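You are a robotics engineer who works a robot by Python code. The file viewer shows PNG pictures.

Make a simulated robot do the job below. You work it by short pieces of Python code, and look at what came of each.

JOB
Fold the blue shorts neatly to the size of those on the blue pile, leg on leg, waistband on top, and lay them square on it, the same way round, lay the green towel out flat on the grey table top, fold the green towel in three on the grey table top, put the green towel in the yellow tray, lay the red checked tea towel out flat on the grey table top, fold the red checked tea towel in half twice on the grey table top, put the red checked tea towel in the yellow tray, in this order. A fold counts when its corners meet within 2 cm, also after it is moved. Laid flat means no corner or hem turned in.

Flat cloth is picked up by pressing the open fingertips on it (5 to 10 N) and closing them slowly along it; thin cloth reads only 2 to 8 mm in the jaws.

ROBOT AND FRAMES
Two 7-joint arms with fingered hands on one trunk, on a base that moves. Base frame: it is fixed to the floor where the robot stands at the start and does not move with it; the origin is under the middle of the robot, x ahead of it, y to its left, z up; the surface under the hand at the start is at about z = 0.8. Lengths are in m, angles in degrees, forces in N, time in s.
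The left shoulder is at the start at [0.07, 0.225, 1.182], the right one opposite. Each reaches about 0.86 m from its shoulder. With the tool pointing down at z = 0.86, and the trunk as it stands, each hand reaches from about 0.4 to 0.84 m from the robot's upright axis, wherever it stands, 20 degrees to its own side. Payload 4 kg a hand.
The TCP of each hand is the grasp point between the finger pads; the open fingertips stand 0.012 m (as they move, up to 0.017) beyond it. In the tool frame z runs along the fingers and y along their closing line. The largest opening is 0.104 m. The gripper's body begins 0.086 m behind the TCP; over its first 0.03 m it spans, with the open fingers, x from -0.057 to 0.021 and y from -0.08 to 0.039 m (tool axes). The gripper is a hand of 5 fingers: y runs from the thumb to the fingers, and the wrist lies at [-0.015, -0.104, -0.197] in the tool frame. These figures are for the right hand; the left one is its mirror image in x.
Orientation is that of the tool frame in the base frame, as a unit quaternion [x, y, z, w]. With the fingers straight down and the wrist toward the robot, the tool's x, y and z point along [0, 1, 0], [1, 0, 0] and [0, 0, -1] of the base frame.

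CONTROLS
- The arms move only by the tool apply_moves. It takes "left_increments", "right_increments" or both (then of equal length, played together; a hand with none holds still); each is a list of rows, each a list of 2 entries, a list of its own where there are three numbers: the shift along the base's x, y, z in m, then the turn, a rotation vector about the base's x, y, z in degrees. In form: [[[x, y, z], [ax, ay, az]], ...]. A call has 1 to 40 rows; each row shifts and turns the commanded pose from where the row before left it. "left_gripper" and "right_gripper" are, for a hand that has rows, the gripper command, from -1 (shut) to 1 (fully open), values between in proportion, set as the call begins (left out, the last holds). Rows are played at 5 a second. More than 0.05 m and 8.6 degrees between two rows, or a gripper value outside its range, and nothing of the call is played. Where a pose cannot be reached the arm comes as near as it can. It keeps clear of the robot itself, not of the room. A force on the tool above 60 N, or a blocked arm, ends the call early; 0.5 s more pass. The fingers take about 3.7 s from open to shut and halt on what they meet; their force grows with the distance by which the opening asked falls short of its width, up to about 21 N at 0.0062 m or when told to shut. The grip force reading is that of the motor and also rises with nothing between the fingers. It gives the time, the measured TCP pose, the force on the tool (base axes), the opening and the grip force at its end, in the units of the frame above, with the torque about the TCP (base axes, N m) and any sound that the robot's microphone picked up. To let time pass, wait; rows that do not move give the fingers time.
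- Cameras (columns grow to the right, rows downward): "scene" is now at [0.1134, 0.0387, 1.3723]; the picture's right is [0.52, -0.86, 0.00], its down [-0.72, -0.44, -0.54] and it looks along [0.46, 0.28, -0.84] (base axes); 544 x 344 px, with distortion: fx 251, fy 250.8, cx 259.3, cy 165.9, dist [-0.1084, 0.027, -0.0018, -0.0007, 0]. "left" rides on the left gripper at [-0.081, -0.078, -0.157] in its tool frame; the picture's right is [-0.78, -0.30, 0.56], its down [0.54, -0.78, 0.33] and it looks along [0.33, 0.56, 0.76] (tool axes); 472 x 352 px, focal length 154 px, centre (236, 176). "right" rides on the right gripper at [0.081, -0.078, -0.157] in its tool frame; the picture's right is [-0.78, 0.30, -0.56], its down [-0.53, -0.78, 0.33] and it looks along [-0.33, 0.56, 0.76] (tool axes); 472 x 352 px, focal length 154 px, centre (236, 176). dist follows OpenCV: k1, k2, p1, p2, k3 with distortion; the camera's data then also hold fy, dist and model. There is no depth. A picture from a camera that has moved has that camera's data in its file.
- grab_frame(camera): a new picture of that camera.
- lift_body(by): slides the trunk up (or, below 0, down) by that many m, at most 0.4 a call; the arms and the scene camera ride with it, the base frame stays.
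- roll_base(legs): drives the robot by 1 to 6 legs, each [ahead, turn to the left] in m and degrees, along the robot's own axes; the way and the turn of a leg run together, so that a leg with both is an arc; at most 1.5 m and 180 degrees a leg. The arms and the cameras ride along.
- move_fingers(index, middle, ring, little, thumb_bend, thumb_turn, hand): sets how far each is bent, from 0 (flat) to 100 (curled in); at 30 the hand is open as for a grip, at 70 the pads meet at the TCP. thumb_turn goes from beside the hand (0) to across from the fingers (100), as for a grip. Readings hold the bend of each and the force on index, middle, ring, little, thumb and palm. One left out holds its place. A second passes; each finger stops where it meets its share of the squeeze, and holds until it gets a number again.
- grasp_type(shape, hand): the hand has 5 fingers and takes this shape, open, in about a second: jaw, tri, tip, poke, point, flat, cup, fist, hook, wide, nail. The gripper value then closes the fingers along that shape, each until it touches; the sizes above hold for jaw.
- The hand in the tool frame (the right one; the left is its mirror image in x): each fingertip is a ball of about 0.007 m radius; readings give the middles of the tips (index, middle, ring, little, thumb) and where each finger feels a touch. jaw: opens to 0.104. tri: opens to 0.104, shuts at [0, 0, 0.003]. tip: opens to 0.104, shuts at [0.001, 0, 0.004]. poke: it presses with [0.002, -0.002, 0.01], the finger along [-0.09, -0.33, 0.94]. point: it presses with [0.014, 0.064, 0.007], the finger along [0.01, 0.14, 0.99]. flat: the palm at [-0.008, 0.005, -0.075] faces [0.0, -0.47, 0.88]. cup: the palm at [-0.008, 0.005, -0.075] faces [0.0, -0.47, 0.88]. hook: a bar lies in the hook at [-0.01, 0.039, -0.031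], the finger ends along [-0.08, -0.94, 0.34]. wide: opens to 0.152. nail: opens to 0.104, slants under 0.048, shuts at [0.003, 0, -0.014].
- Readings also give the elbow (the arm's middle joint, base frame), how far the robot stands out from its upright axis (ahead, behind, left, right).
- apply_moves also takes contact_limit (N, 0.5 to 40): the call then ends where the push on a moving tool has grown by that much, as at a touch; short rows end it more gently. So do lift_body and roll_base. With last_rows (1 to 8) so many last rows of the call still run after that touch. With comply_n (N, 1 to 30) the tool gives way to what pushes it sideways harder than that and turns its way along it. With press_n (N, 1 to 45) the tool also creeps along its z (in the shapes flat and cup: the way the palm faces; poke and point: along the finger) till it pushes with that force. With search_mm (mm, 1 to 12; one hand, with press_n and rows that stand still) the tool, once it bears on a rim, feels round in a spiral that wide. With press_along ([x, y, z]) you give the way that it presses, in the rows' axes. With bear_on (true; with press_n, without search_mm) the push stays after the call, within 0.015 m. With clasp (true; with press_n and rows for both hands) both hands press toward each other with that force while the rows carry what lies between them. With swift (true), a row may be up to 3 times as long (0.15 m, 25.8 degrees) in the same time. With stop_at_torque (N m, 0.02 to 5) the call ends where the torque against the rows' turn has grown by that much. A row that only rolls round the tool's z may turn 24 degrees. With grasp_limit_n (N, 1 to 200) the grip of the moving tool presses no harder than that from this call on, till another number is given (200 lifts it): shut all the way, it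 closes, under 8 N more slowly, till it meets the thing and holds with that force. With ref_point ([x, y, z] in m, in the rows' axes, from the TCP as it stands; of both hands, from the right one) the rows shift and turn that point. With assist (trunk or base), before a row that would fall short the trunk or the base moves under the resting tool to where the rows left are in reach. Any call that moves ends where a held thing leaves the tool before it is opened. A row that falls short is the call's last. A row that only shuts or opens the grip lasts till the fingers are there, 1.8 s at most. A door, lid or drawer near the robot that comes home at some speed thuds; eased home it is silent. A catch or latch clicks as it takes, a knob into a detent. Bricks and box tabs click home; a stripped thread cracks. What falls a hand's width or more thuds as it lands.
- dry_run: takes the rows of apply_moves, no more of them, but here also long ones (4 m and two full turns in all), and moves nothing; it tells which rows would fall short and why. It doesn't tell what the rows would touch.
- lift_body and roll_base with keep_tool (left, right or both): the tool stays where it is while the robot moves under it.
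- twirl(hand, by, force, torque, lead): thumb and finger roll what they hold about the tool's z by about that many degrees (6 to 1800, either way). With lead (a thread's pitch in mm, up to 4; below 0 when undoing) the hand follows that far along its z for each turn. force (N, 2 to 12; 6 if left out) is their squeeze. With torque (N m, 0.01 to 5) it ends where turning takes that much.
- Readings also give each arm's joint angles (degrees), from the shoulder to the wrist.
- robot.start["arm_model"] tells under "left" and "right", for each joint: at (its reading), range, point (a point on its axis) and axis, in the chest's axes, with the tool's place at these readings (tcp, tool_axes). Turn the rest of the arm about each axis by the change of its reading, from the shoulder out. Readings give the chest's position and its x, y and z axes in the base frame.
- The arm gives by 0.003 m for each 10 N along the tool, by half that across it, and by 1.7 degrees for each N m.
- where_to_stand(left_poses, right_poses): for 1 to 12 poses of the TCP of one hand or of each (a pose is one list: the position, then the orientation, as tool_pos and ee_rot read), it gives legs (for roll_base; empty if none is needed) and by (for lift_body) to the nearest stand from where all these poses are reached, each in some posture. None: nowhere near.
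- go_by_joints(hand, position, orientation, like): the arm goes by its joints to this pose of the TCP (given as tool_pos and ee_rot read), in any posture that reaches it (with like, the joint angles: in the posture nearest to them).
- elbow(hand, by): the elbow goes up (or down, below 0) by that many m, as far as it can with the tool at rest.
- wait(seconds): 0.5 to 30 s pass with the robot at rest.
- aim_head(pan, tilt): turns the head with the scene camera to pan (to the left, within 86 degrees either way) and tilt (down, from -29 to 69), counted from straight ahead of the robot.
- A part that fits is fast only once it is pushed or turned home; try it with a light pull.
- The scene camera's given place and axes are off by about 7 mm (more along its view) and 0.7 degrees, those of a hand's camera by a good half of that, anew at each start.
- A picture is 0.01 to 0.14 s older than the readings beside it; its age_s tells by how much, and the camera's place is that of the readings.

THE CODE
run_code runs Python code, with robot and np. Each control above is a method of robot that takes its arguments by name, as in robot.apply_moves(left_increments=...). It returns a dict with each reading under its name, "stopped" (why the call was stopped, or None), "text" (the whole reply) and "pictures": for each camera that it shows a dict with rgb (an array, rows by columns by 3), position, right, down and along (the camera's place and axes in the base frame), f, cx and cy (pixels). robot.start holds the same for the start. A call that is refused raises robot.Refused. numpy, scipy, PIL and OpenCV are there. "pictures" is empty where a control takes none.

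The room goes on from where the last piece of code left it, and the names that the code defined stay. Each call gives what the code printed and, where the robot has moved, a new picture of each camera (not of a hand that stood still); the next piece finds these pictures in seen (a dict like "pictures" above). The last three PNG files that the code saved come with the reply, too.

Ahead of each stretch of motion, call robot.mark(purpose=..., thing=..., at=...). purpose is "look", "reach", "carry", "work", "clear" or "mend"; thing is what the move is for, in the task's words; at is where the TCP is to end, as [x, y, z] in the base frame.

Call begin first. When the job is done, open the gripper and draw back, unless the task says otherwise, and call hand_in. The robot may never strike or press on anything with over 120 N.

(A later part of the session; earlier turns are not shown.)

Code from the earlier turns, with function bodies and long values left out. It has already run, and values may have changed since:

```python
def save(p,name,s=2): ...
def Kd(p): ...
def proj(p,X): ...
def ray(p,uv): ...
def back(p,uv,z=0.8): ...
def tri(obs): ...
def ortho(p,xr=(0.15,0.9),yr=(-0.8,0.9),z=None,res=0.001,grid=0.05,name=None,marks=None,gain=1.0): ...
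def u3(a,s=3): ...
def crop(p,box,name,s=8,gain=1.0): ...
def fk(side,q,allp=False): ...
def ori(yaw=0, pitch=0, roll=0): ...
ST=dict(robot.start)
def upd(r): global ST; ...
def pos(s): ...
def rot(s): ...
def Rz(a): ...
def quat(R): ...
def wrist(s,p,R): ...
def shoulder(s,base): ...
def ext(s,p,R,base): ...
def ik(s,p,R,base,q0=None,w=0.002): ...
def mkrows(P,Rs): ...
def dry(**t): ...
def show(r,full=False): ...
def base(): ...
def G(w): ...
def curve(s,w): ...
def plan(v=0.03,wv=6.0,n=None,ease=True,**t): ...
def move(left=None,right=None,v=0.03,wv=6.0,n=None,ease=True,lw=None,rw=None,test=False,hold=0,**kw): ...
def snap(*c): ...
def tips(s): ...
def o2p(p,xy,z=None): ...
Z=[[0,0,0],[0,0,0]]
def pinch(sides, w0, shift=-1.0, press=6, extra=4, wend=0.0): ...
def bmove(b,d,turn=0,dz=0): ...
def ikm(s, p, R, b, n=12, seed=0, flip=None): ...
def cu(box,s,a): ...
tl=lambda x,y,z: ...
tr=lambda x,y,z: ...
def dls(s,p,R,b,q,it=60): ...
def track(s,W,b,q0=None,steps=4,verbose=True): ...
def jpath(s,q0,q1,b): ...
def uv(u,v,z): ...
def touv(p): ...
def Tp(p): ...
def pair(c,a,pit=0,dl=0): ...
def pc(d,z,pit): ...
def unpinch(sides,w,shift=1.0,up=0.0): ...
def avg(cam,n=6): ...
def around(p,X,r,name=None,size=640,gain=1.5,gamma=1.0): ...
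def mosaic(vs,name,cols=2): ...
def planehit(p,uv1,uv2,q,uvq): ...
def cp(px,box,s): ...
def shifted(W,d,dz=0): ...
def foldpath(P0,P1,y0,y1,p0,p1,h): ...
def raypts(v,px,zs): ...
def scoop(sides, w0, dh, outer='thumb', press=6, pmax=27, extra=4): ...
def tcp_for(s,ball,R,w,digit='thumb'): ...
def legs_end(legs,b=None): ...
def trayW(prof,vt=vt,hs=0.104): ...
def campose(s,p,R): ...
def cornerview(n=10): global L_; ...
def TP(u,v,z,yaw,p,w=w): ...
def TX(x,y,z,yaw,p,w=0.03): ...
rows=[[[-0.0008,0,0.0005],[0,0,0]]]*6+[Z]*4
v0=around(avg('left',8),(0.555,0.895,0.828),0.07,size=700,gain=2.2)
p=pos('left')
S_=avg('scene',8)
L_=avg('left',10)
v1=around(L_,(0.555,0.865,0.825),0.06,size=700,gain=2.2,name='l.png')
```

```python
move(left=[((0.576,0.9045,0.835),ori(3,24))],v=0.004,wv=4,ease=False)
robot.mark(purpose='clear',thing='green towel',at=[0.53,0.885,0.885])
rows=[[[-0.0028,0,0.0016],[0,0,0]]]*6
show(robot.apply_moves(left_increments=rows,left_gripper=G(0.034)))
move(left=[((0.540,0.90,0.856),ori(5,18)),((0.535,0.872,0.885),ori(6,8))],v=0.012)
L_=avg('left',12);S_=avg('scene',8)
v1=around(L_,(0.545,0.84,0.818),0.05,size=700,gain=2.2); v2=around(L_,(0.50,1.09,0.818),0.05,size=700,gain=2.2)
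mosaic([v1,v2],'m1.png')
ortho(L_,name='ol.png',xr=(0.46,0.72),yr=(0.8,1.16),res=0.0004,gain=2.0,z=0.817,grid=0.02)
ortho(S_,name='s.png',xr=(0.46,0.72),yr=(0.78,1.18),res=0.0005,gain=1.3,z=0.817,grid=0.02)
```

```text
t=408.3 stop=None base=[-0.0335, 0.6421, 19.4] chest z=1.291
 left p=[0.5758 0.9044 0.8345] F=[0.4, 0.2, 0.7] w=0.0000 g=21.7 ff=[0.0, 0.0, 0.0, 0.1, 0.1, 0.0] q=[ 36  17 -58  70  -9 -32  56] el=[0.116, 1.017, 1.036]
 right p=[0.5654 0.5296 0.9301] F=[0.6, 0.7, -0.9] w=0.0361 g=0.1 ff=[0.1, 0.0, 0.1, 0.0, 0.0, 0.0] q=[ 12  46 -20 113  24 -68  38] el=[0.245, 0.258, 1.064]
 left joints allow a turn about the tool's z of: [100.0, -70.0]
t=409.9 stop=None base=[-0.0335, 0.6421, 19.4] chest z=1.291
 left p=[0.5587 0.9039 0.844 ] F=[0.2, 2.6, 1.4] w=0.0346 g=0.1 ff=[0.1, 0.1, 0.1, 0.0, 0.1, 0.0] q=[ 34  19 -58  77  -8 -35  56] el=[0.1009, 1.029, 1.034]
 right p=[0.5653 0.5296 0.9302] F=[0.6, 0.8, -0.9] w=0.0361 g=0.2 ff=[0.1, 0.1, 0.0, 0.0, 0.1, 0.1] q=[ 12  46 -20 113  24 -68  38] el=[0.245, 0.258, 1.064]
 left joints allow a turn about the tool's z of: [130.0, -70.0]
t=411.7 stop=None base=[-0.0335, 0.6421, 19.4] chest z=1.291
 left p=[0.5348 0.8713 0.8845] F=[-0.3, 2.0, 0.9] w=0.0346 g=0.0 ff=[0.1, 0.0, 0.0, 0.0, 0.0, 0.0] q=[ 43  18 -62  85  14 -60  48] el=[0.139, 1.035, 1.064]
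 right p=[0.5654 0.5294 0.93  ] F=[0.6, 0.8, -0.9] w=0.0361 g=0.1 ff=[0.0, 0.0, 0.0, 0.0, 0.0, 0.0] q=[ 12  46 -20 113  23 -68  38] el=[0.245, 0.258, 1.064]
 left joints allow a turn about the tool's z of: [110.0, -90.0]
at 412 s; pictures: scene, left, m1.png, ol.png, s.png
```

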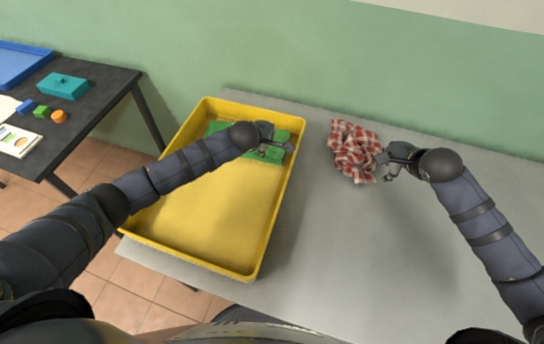

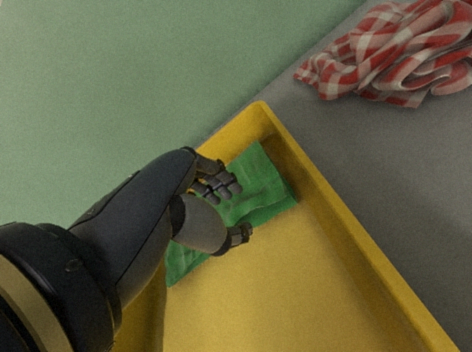

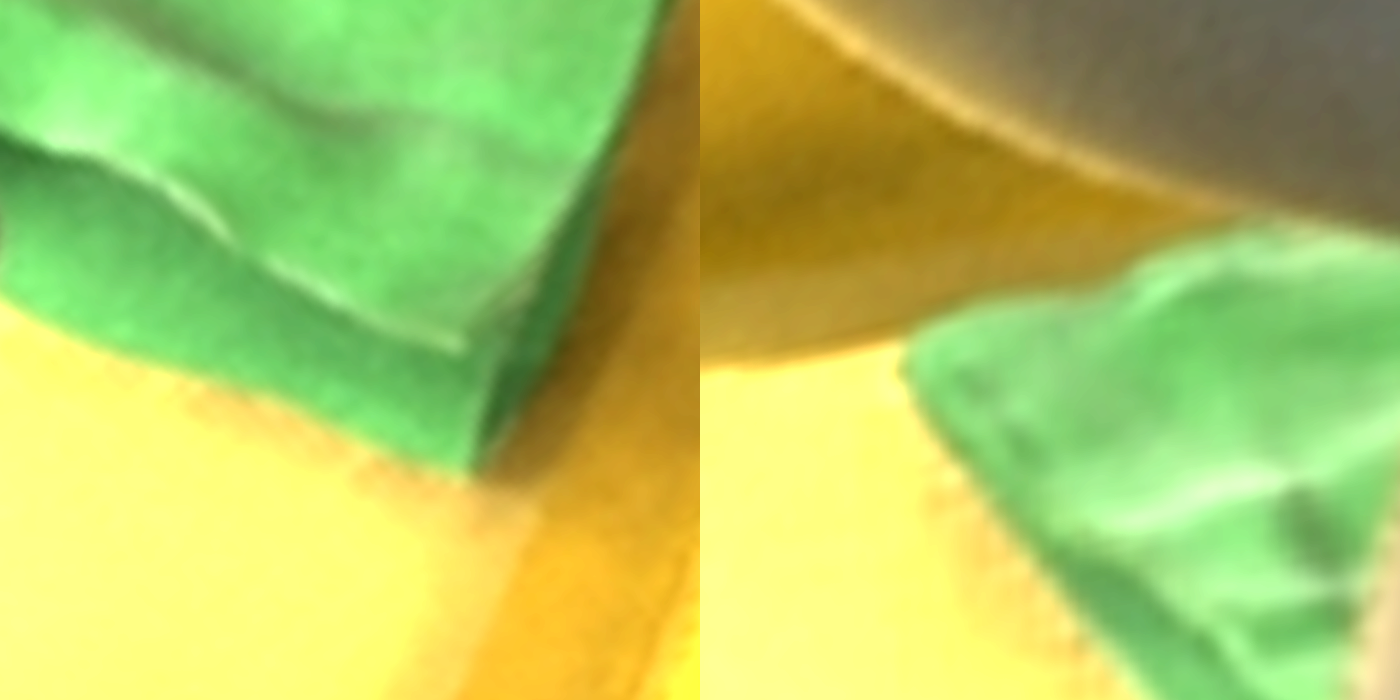

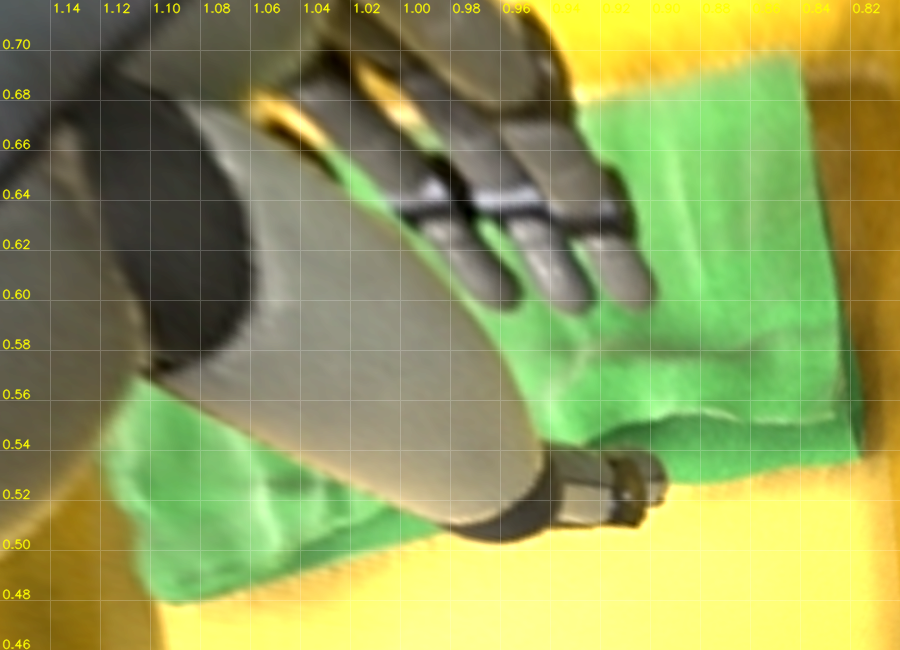

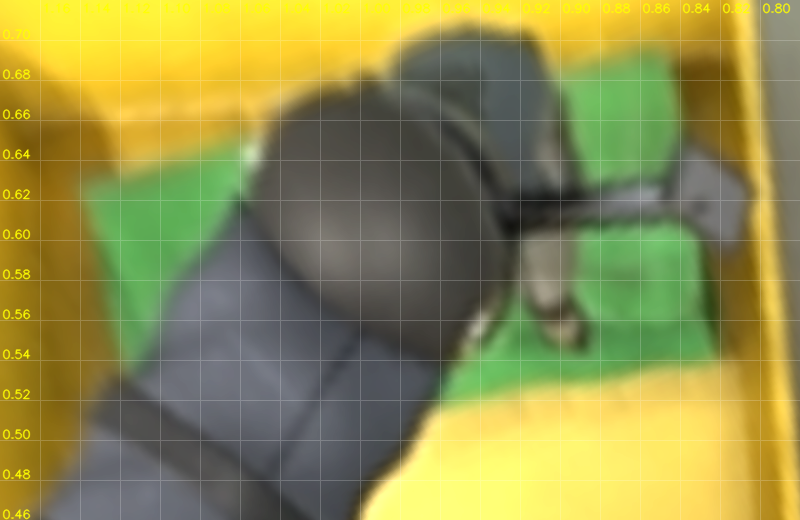

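```python
L_=avg('left',24);R_=avg('right',16);S_=avg('scene',16)
Lr,Rr,Sr=L_,R_,S_
VR=around(R_,(0.64,0.60,0.82),0.10,size=1000,gain=1.6,name='r.png')
VL=around(L_,(0.68,0.63,0.82),0.14,size=1000,gain=2.0,name='l.png')
VS=around(S_,(0.69,0.61,0.82),0.14,size=1000,gain=1.2,name='s.png')
```

```text
at 412 s; pictures: r.png, l.png, s.png
```

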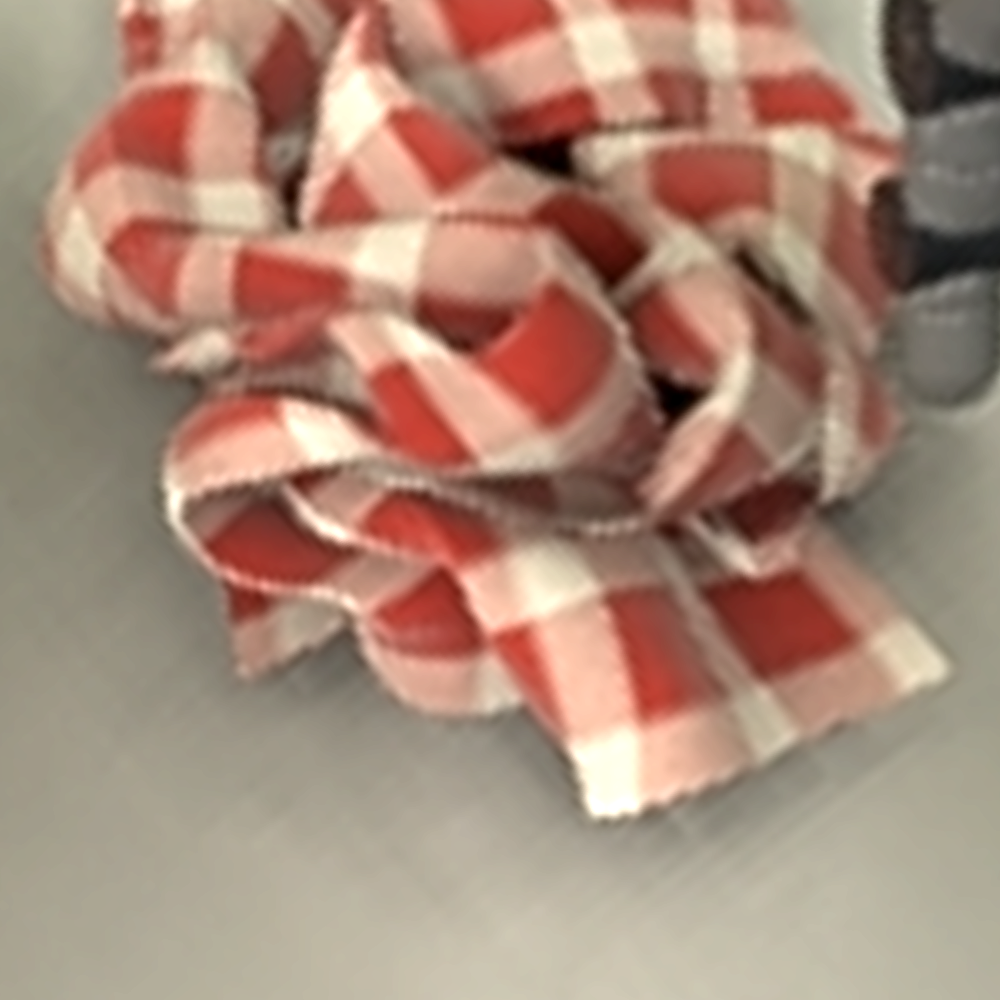

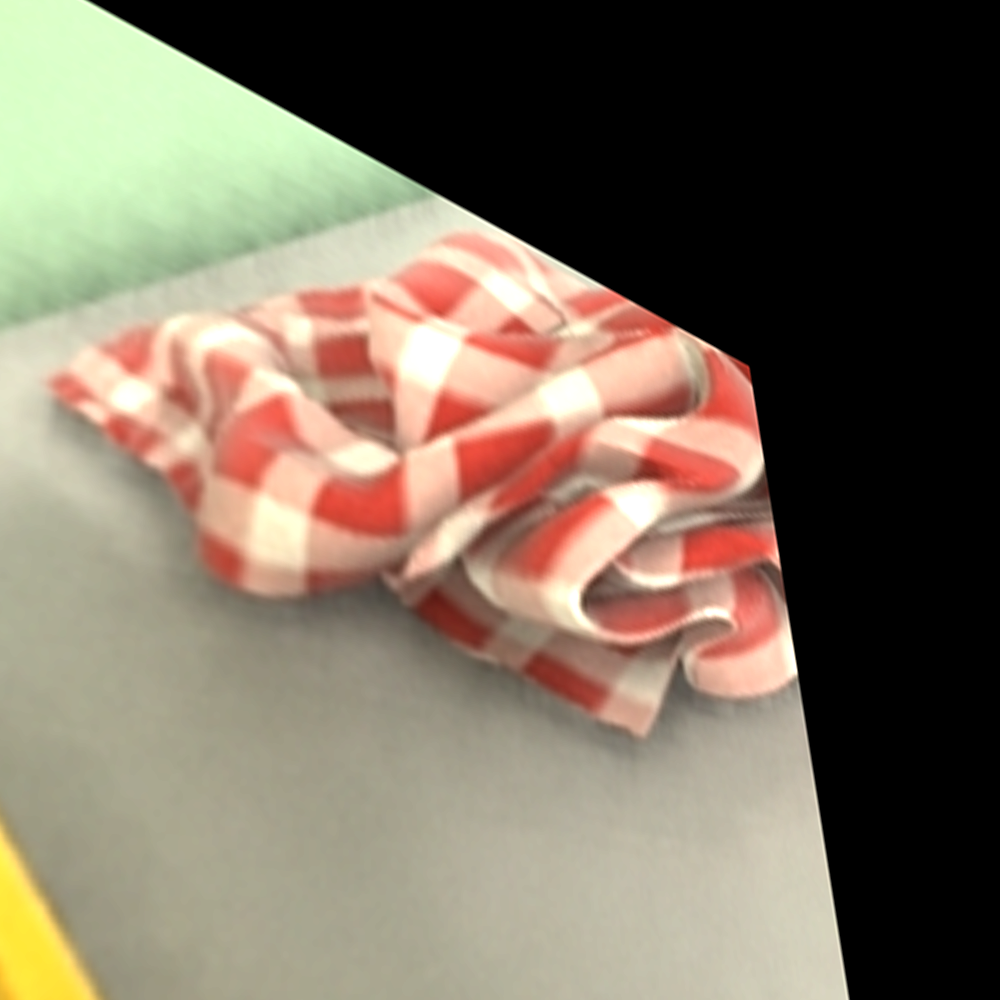

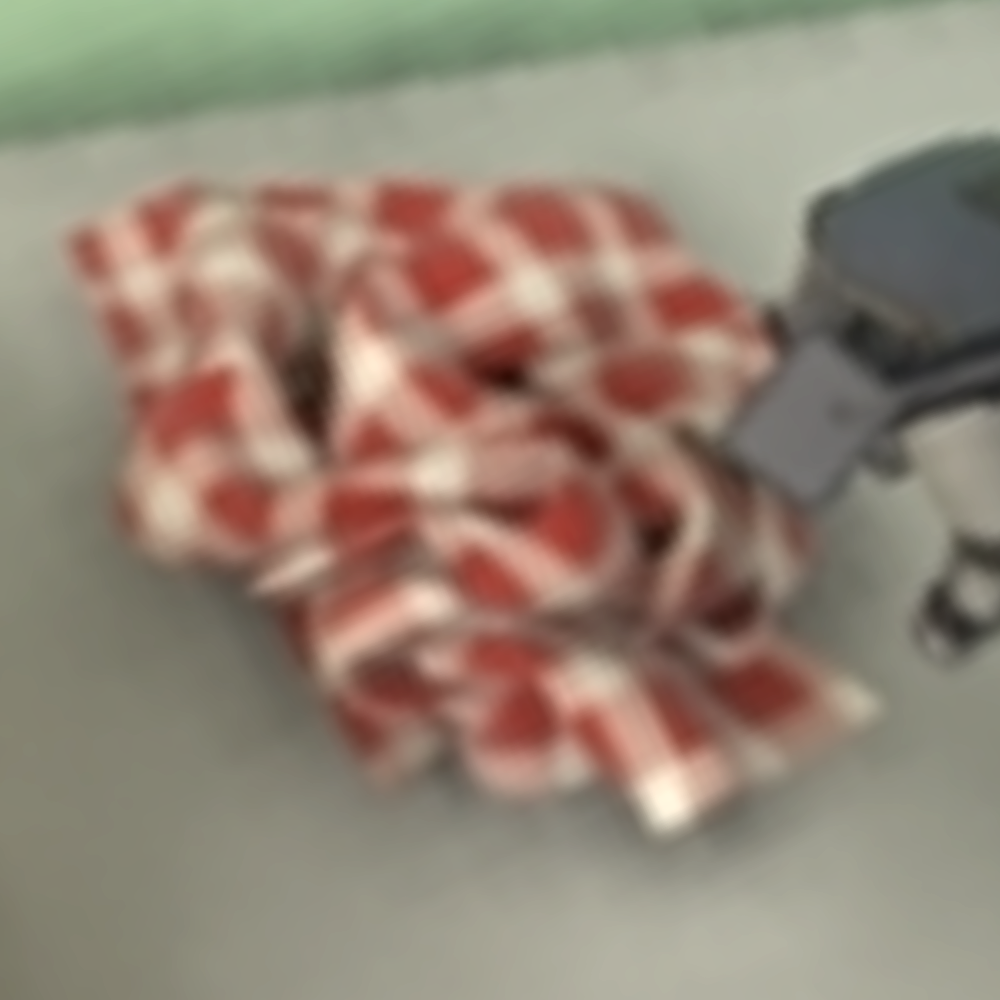

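```python
for nm,o in [('A',[(VR,(947,668)),(VS,(877,710))]),('C1',[(VR,(608,815)),(VS,(665,830))]),('C2',[(VR,(243,678)),(VS,(385,785)),(VL,(645,738))]),('tip',[(VR,(152,365)),(VS,(252,592)),(VL,(405,580))]),('C3',[(VS,(70,238)),(VL,(45,385))]),('e2',[(VR,(815,525)),(VS,(775,640))])]:
    X,e=tri(o); print(nm,X.round(4),np.round(e,4))
ortho(Rr,name='or.png',xr=(0.54,0.72),yr=(0.46,0.70),res=0.00025,gain=1.6,z=0.806,grid=0.02)
```

```text
A [0.6231 0.5106 0.7942] [0.0038 0.0038]
C1 [0.586  0.5769 0.7965] [0.0029 0.0029]
C2 [0.5963 0.6479 0.8143] [0.0035 0.0049 0.0042]
tip [0.6584 0.6761 0.8282] [0.0038 0.0056 0.0036]
C3 [0.8067 0.7221 0.8239] [0.003 0.003]
e2 [0.7054 0.5215 0.7266] [0.0011 0.0011]
at 412 s; pictures: or.png
```

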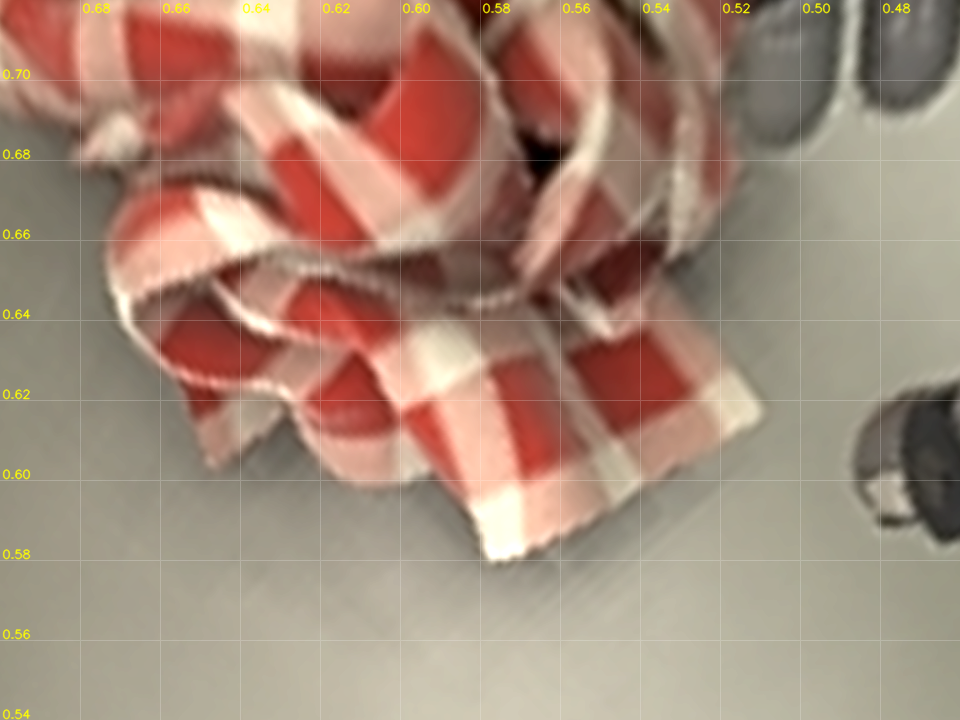

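```python
w=0.035
def TF(s,x,y,z,yaw,p,w=0.035,roll=0): R=ori(yaw,p,roll); return (tcp_for(s,(x,y,z),R,w,'fingers'),R)
W=[TF('right',0.612,0.531,0.86,27,-5),TF('right',0.620,0.535,0.817,29,-7)]
tx=move(right=W+[TF('right',0.56,0.501,0.809,29,-7)],v=0.02,test=True)
if 'every row' in tx:
    robot.mark(purpose='reach',thing='red checked tea towel',at=list(W[-1][0]))
    move(right=W,v=0.02)
    show(robot.apply_moves(right_increments=[Z]*4,press_n=4))
    v0=around(avg('right',4),(0.61,0.54,0.81),0.06,size=700,gain=1.7); print(tips('right'))
    robot.mark(purpose='work',thing='red checked tea towel',at=list(pos('right')+[-0.061,-0.034,0]))
    rows=[[[-0.87*d,-0.49*d,0],[0,0,0]] for d in (0.005,0.01,0.012,0.012,0.012,0.012,0.007)]
    show(robot.apply_moves(right_increments=rows,press_n=4))
    R_=avg('right',6); v1=around(R_,(0.59,0.54,0.81),0.09,size=700,gain=1.7)
    mosaic([v0,v1],'m1.png')
```

```text
12 rows: every row is in reach
t=413.7 stop=None base=[-0.0335, 0.6421, 19.4] chest z=1.291
 left p=[0.5351 0.8715 0.8852] F=[0.3, 2.1, 0.9] w=0.0346 g=0.0 ff=[0.0, 0.0, 0.0, 0.0, 0.0, 0.0] q=[ 43  18 -62  85  14 -60  48] el=[0.139, 1.035, 1.064]
 right p=[0.5972 0.5264 0.824 ] F=[0.5, 0.7, 0.3] w=0.0361 g=0.1 ff=[0.0, 0.0, 0.1, 0.0, 0.0, 0.1] q=[ 22  41 -30  84  40 -58  10] el=[0.282, 0.296, 1.06]
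 right joints allow a turn about the tool's z of: [140.0, -90.0]
t=415.2 stop=None base=[-0.0335, 0.6421, 19.4] chest z=1.291
 left p=[0.535  0.8715 0.8853] F=[0.4, 2.1, 0.8] w=0.0346 g=0.1 ff=[0.0, 0.0, 0.0, 0.1, 0.0, 0.0] q=[ 43  18 -62  85  14 -60  48] el=[0.139, 1.035, 1.064]
 right p=[0.5965 0.5253 0.8185] F=[1.3, 0.8, 0.3] w=0.0361 g=0.2 ff=[0.0, 0.1, 0.0, 0.0, 0.0, 0.0] q=[ 22  40 -30  84  40 -57  10] el=[0.28, 0.296, 1.059]
 right joints allow a turn about the tool's z of: [140.0, -90.0]
[[0.6153 0.542  0.8109]
 [0.623  0.5275 0.8131]
 [0.6321 0.5128 0.8158]
 [0.643  0.5018 0.827 ]
 [0.573  0.5124 0.8191]]
t=417.0 stop=None base=[-0.0335, 0.6421, 19.4] chest z=1.291
 left p=[0.5349 0.8715 0.8853] F=[0.3, 2.1, 0.8] w=0.0346 g=0.1 ff=[0.0, 0.0, 0.0, 0.0, 0.1, 0.0] q=[ 43  18 -62  85  14 -60  48] el=[0.139, 1.035, 1.064]
 right p=[0.536  0.491  0.8151] F=[2.5, -0.1, 2.3] w=0.0361 g=0.0 ff=[0.0, 0.0, 0.0, 0.1, 0.0, 0.0] q=[  9  48 -26  97  39 -54  16] el=[0.235, 0.244, 1.071]
 right joints allow a turn about the tool's z of: [200.0, -170.0]
at 417 s; pictures: scene, right, m1.png
```

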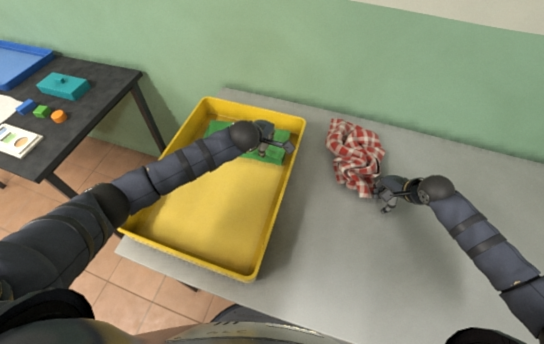

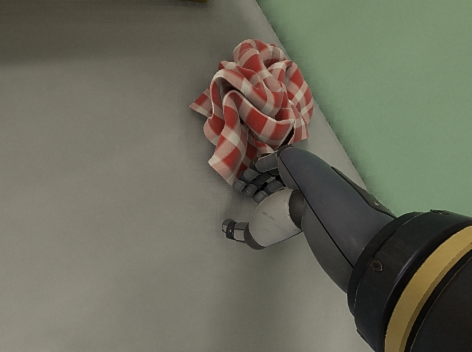

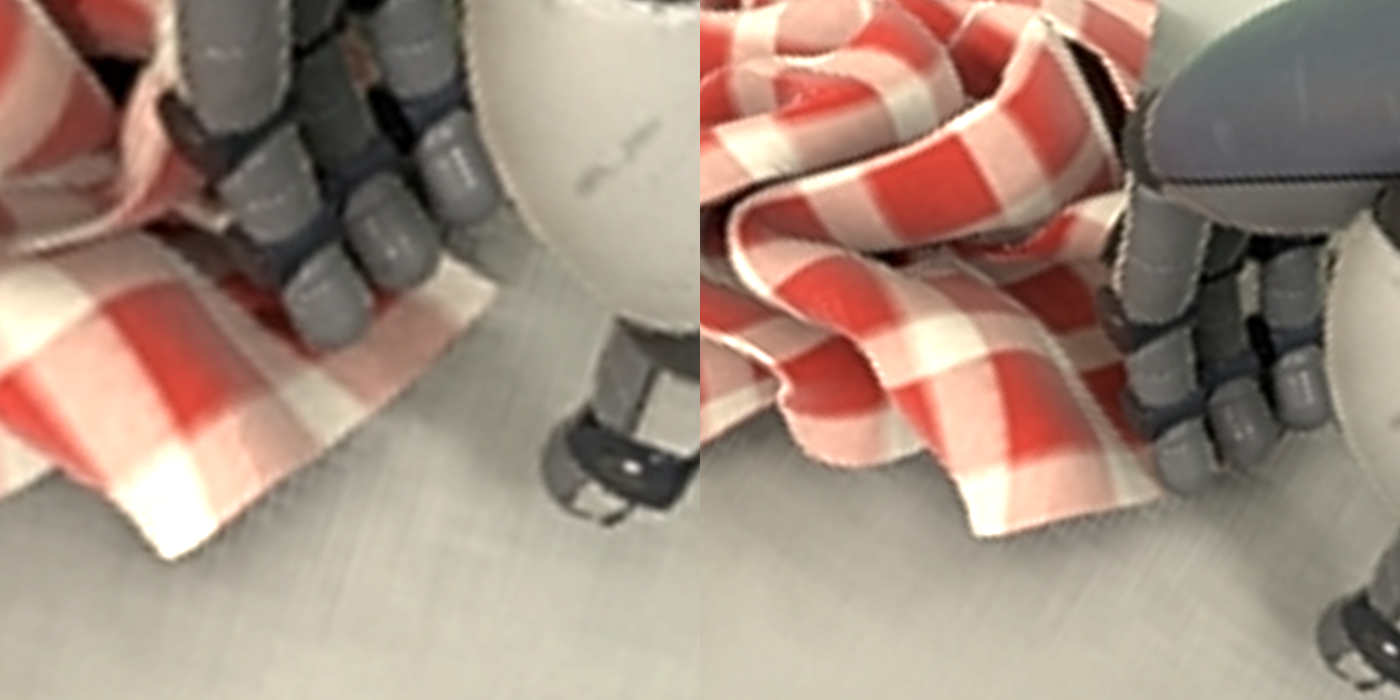

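```python
def TT(s,x,y,z,yaw,p,w=0.035,roll=0): R=ori(yaw,p,roll); return (tcp_for(s,(x,y,z),R,w,'thumb'),R)
robot.mark(purpose='reach',thing='red checked tea towel',at=[0.565,0.51,0.84])
move(right=[(pos('right')+[0.002,0.001,0.02],ori(29,-3)),TT('right',0.538,0.493,0.84,25,5)],v=0.012)
R_=avg('right',8); Rr2=R_
ortho(R_,name='or.png',xr=(0.50,0.70),yr=(0.44,0.70),res=0.00028,gain=1.6,z=0.804,grid=0.02,marks=tips('right'))
v1=around(R_,(0.60,0.56,0.81),0.11,size=900,gain=1.7,name='r.png')
```

```text
t=418.8 stop=None base=[-0.0335, 0.6421, 19.4] chest z=1.291
 left p=[0.535  0.8714 0.8853] F=[0.4, 2.1, 0.8] w=0.0346 g=0.1 ff=[0.1, 0.0, 0.0, 0.1, 0.1, 0.1] q=[ 43  18 -62  85  14 -60  48] el=[0.139, 1.035, 1.064]
 right p=[0.5597 0.503  0.8435] F=[-0.5, 0.9, -0.2] w=0.0364 g=0.1 ff=[0.1, 0.0, 0.0, 0.0, 0.1, 0.0] q=[  4  47 -21 101  30 -47  23] el=[0.218, 0.242, 1.063]
 right joints allow a turn about the tool's z of: [220.0, -190.0]
at 419 s; pictures: scene, right, or.png, r.png
```

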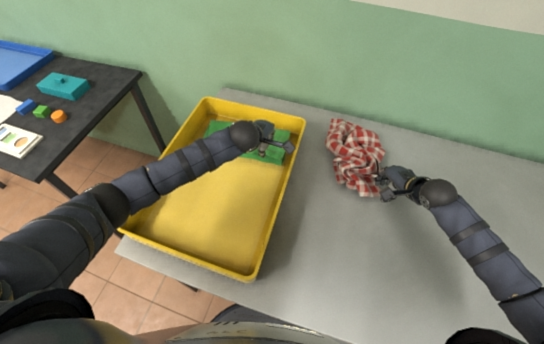

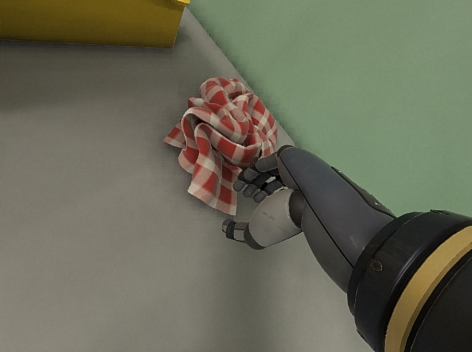

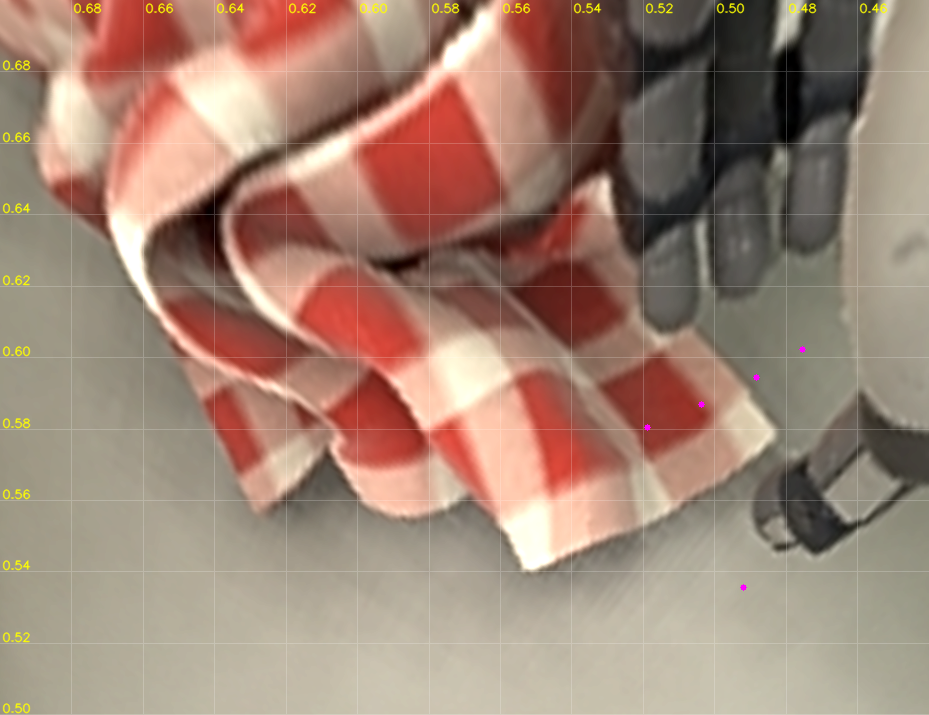

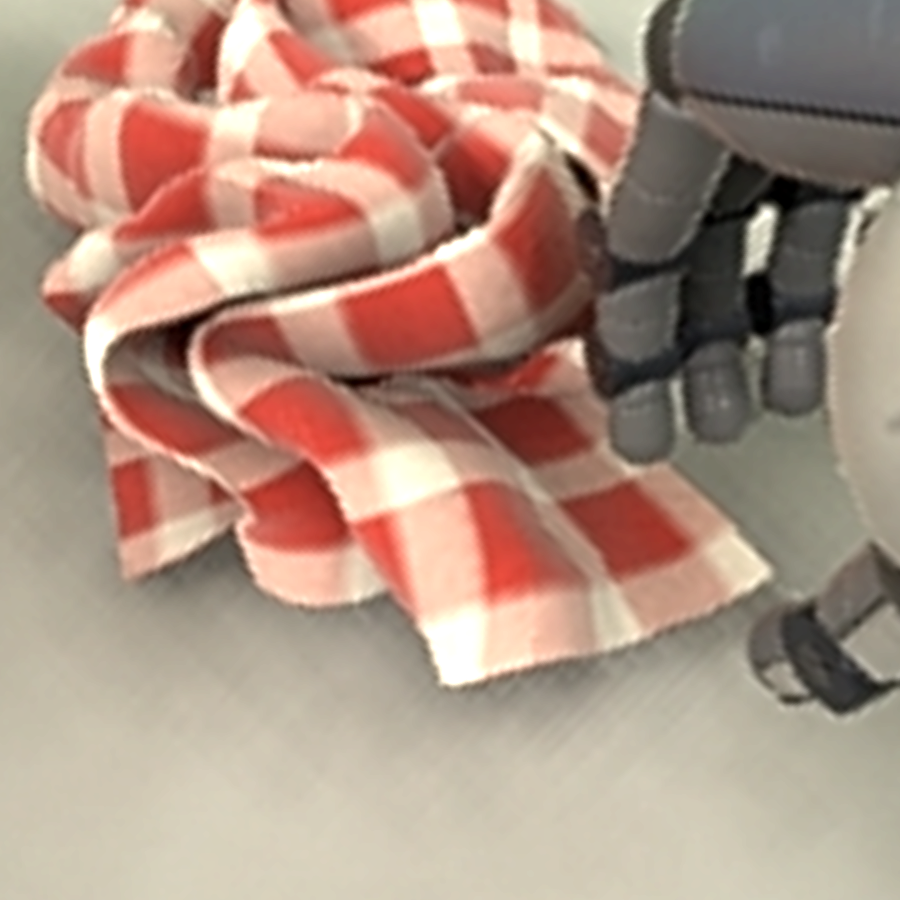

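```python
W=[TT('right',0.555,0.4925,0.825,33,3),TT('right',0.5588,0.494,0.812,35,3)]
robot.mark(purpose='reach',thing='red checked tea towel',at=list(W[-1][0]))
move(right=W,v=0.012,ease=False)
show(robot.apply_moves(right_increments=[Z]*5,press_n=7))
v0=around(avg('right',4),(0.58,0.51,0.81),0.055,size=700,gain=1.7); print(tips('right'))
if ST['right_finger forces'][4]>1.0:
    show(robot.apply_moves(**scoop(['right'],0.035,0.0028,press=7)))
R_=avg('right',6); v1=around(R_,(0.59,0.515,0.815),0.055,size=700,gain=1.7)
mosaic([v0,v1],'m1.png')
```

```text
t=419.8 stop=None base=[-0.0335, 0.6421, 19.4] chest z=1.291
 left p=[0.535  0.8715 0.8853] F=[1.1, 2.3, 0.5] w=0.0346 g=0.0 ff=[0.0, 0.1, 0.0, 0.0, 0.0, 0.0] q=[ 43  18 -62  85  14 -60  48] el=[0.139, 1.035, 1.064]
 right p=[0.5801 0.5085 0.8165] F=[0.5, 0.6, -0.4] w=0.0364 g=0.0 ff=[0.0, 0.0, 0.0, 0.0, 0.0, 0.0] q=[ 13  48 -29  90  44 -41   6] el=[0.248, 0.253, 1.071]
 right joints allow a turn about the tool's z of: [200.0, -160.0]
t=421.1 stop=None base=[-0.0335, 0.6421, 19.4] chest z=1.291
 left p=[0.5343 0.8717 0.8856] F=[1.3, 1.8, 0.4] w=0.0346 g=0.0 ff=[0.0, 0.0, 0.1, 0.0, 0.1, 0.0] q=[ 43  18 -62  85  14 -60  48] el=[0.139, 1.035, 1.064]
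 right p=[0.5798 0.5086 0.8131] F=[-0.5, 1.0, 6.6] w=0.0369 g=0.0 ff=[0.0, 0.0, 0.1, 0.0, 6.7, 0.0] q=[ 13  47 -29  89  44 -41   6] el=[0.249, 0.255, 1.069]
 right joints allow a turn about the tool's z of: [200.0, -160.0]
[[0.5976 0.5276 0.8097]
 [0.6064 0.5138 0.8118]
 [0.6165 0.4997 0.8146]
 [0.6269 0.4888 0.8263]
 [0.5577 0.4936 0.809 ]]
t=423.6 stop=None base=[-0.0335, 0.6421, 19.4] chest z=1.291
 left p=[0.535  0.8721 0.8855] F=[0.2, 0.5, 1.4] w=0.0346 g=0.1 ff=[0.0, 0.1, 0.0, 0.0, 0.0, 0.1] q=[ 43  18 -62  85  14 -60  48] el=[0.139, 1.036, 1.064]
 right p=[0.5917 0.5172 0.8119] F=[0.6, 0.4, 3.4] w=0.0000 g=21.3 ff=[0.0, 0.1, 0.0, 0.1, 0.0, 0.0] q=[ 12  46 -28  88  44 -34   4] el=[0.244, 0.258, 1.063]
 right joints allow a turn about the tool's z of: [210.0, -160.0]
at 424 s; pictures: scene, right, m1.png
```

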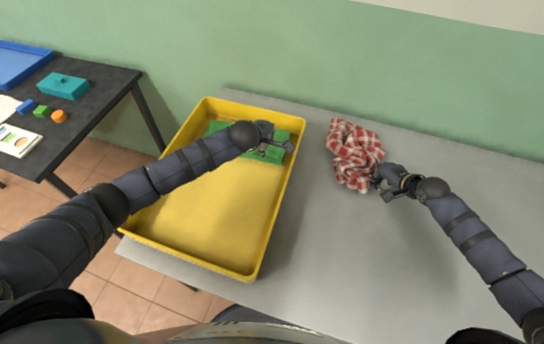

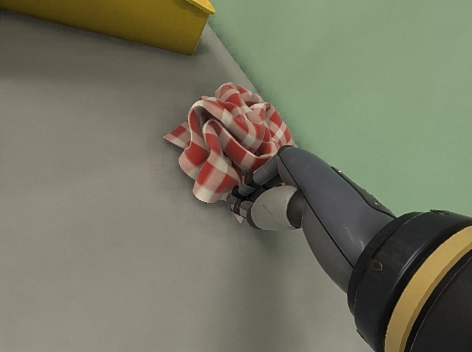

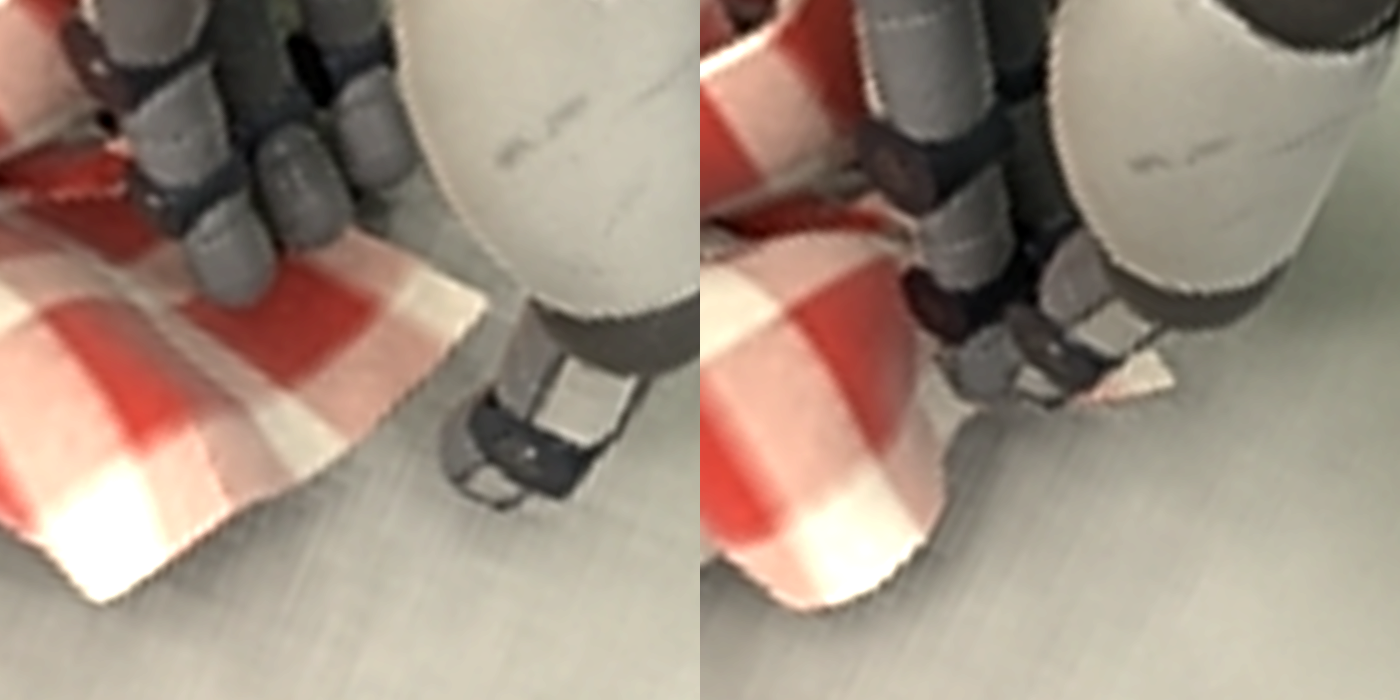

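```python
move(right=[(pos('right')+[-0.008,-0.006,0.022],None)],v=0.008,ease=False,hold=1)
R_=avg('right',6); v1=around(R_,(0.59,0.515,0.815),0.06,size=800,gain=1.7,name='r.png')
ortho(R_,name='or.png',xr=(0.52,0.70),yr=(0.44,0.70),res=0.00028,gain=1.6,z=0.803,grid=0.02,marks=tips('right'))
```

```text
t=425.3 stop=None base=[-0.0335, 0.6421, 19.4] chest z=1.291
 left p=[0.5354 0.8721 0.8854] F=[-0.3, 0.9, 2.0] w=0.0346 g=0.1 ff=[0.1, 0.0, 0.0, 0.1, 0.0, 0.0] q=[ 43  18 -62  85  14 -60  48] el=[0.139, 1.036, 1.064]
 right p=[0.5835 0.5104 0.831 ] F=[0.5, 0.9, -1.6] w=0.0000 g=3.1 ff=[0.0, 0.0, 0.1, 0.1, 0.1, 0.1] q=[ 10  49 -27  92  44 -36   7] el=[0.239, 0.244, 1.073]
 right joints allow a turn about the tool's z of: [220.0, -170.0]
at 425 s; pictures: scene, right, r.png, or.png
```

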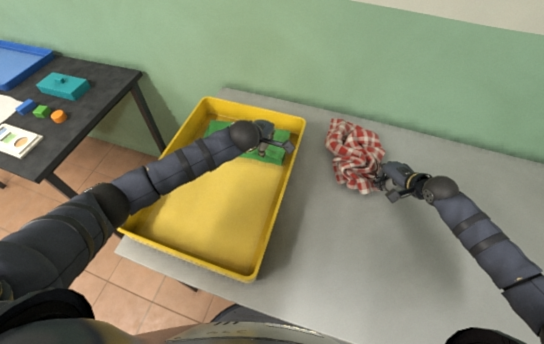

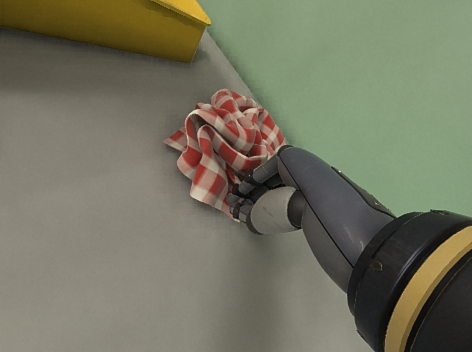

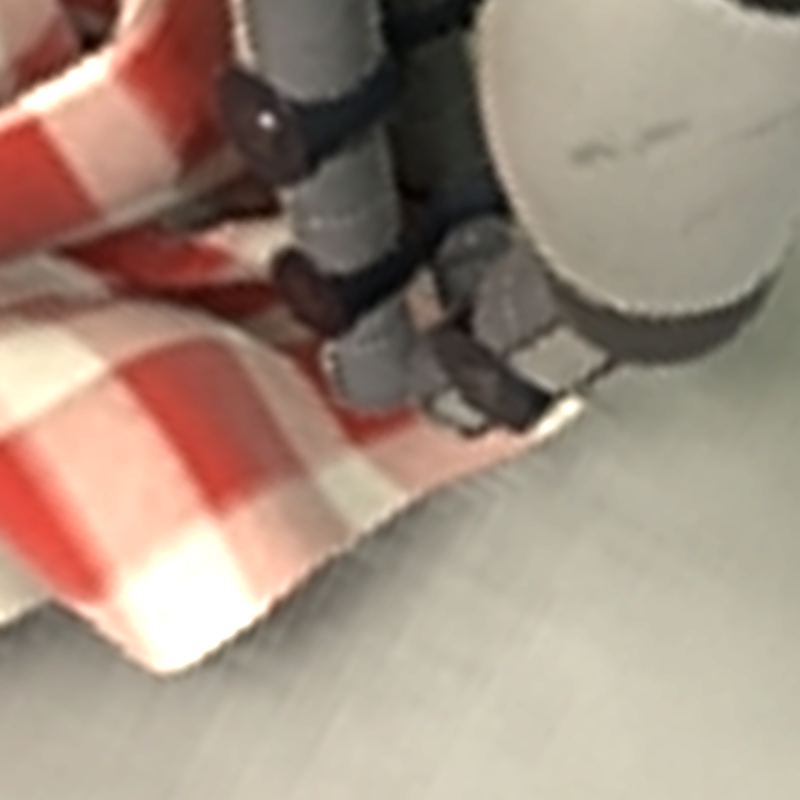

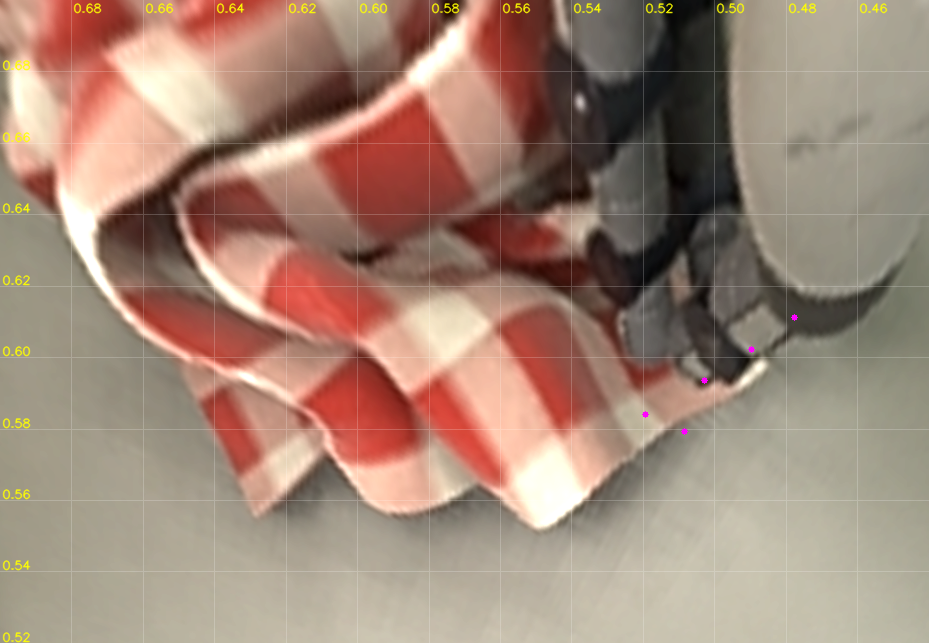

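```python
robot.mark(purpose='mend',thing='red checked tea towel',at=[0.60,0.507,0.812])
W=[TT('right',0.577,0.495,0.832,28,1),TT('right',0.5795,0.4962,0.822,27,0),TT('right',0.580,0.4965,0.813,27,-0.5)]
move(right=W,v=0.005,rw=0.035,ease=False,n=7)
show(robot.apply_moves(right_increments=[Z]*5,press_n=8))
v0=around(avg('right',4),(0.60,0.51,0.81),0.055,size=700,gain=1.7,name='r.png'); print(tips('right'))
```

```text
t=427.2 stop=None base=[-0.0335, 0.6421, 19.4] chest z=1.291
 left p=[0.5354 0.872  0.8854] F=[-0.3, 0.8, 2.0] w=0.0346 g=0.0 ff=[0.0, 0.1, 0.1, 0.1, 0.0, 0.0] q=[ 43  18 -62  85  14 -60  48] el=[0.139, 1.036, 1.064]
 right p=[0.6026 0.5081 0.8157] F=[1.0, 1.2, 0.5] w=0.0354 g=0.0 ff=[0.0, 0.0, 0.0, 0.1, 0.0, 0.0] q=[ 17  43 -28  86  39 -48  12] el=[0.262, 0.277, 1.06]
 right joints allow a turn about the tool's z of: [160.0, -100.0]
t=428.8 stop=None base=[-0.0335, 0.6421, 19.4] chest z=1.291
 left p=[0.5343 0.872  0.886 ] F=[0.0, 0.9, 1.6] w=0.0346 g=0.1 ff=[0.0, 0.0, 0.0, 0.0, 0.1, 0.0] q=[ 43  18 -62  84  14 -60  48] el=[0.139, 1.035, 1.064]
 right p=[0.6037 0.5082 0.8128] F=[0.5, -0.4, 8.2] w=0.0346 g=0.0 ff=[0.0, 0.1, 0.0, 0.0, 0.0, 0.0] q=[ 17  43 -28  85  38 -47  12] el=[0.261, 0.278, 1.058]
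 right joints allow a turn about the tool's z of: [150.0, -100.0]
[[0.621  0.5249 0.8089]
 [0.63   0.5097 0.8083]
 [0.6383 0.4951 0.8127]
 [0.6469 0.4833 0.8263]
 [0.5817 0.4969 0.8097]]
at 429 s; pictures: scene, right, r.png
```

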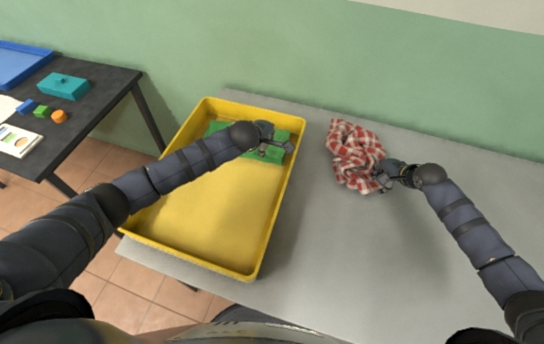

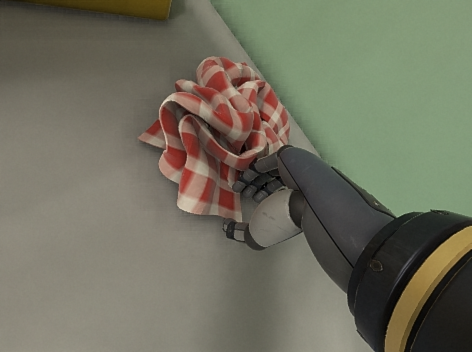

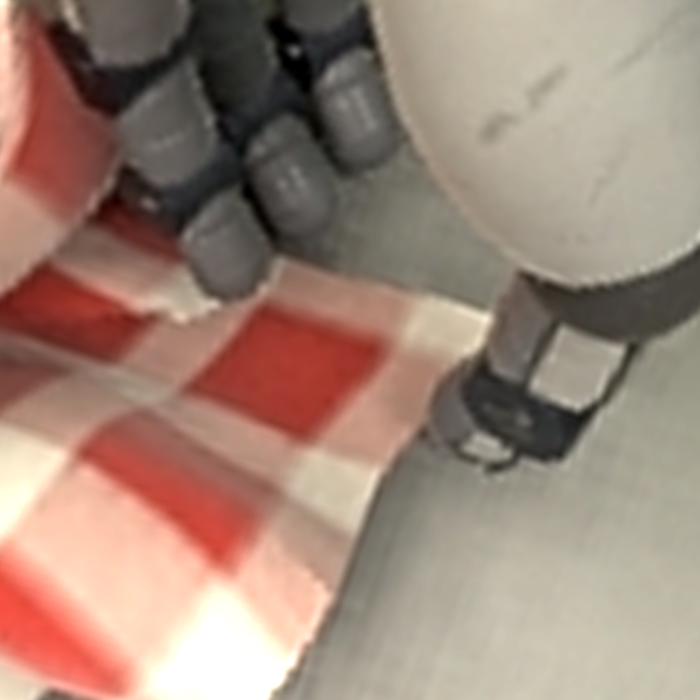

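```python
move(right=[(pos('right')+[-0.004,0.0,0.014],None),TT('right',0.555,0.50,0.835,32,0)],v=0.01,ease=False,hold=1)
R_=avg('right',8); v1=around(R_,(0.595,0.52,0.808),0.06,size=800,gain=1.7,name='r.png')
ortho(R_,name='or.png',xr=(0.52,0.70),yr=(0.44,0.70),res=0.00028,gain=1.6,z=0.803,grid=0.02,marks=tips('right'))
```

```text
t=430.2 stop=None base=[-0.0335, 0.6421, 19.4] chest z=1.291
 left p=[0.5354 0.8721 0.8855] F=[0.7, 1.1, 1.8] w=0.0346 g=0.0 ff=[0.0, 0.0, 0.0, 0.1, 0.0, 0.0] q=[ 43  18 -62  85  14 -60  48] el=[0.139, 1.036, 1.064]
 right p=[0.5746 0.5126 0.8318] F=[0.6, 0.8, 0.4] w=0.0359 g=0.0 ff=[0.1, 0.1, 0.0, 0.0, 0.0, 0.0] q=[ 14  47 -28  94  40 -50  12] el=[0.252, 0.258, 1.069]
 right joints allow a turn about the tool's z of: [200.0, -160.0]
at 430 s; pictures: scene, right, r.png, or.png
```

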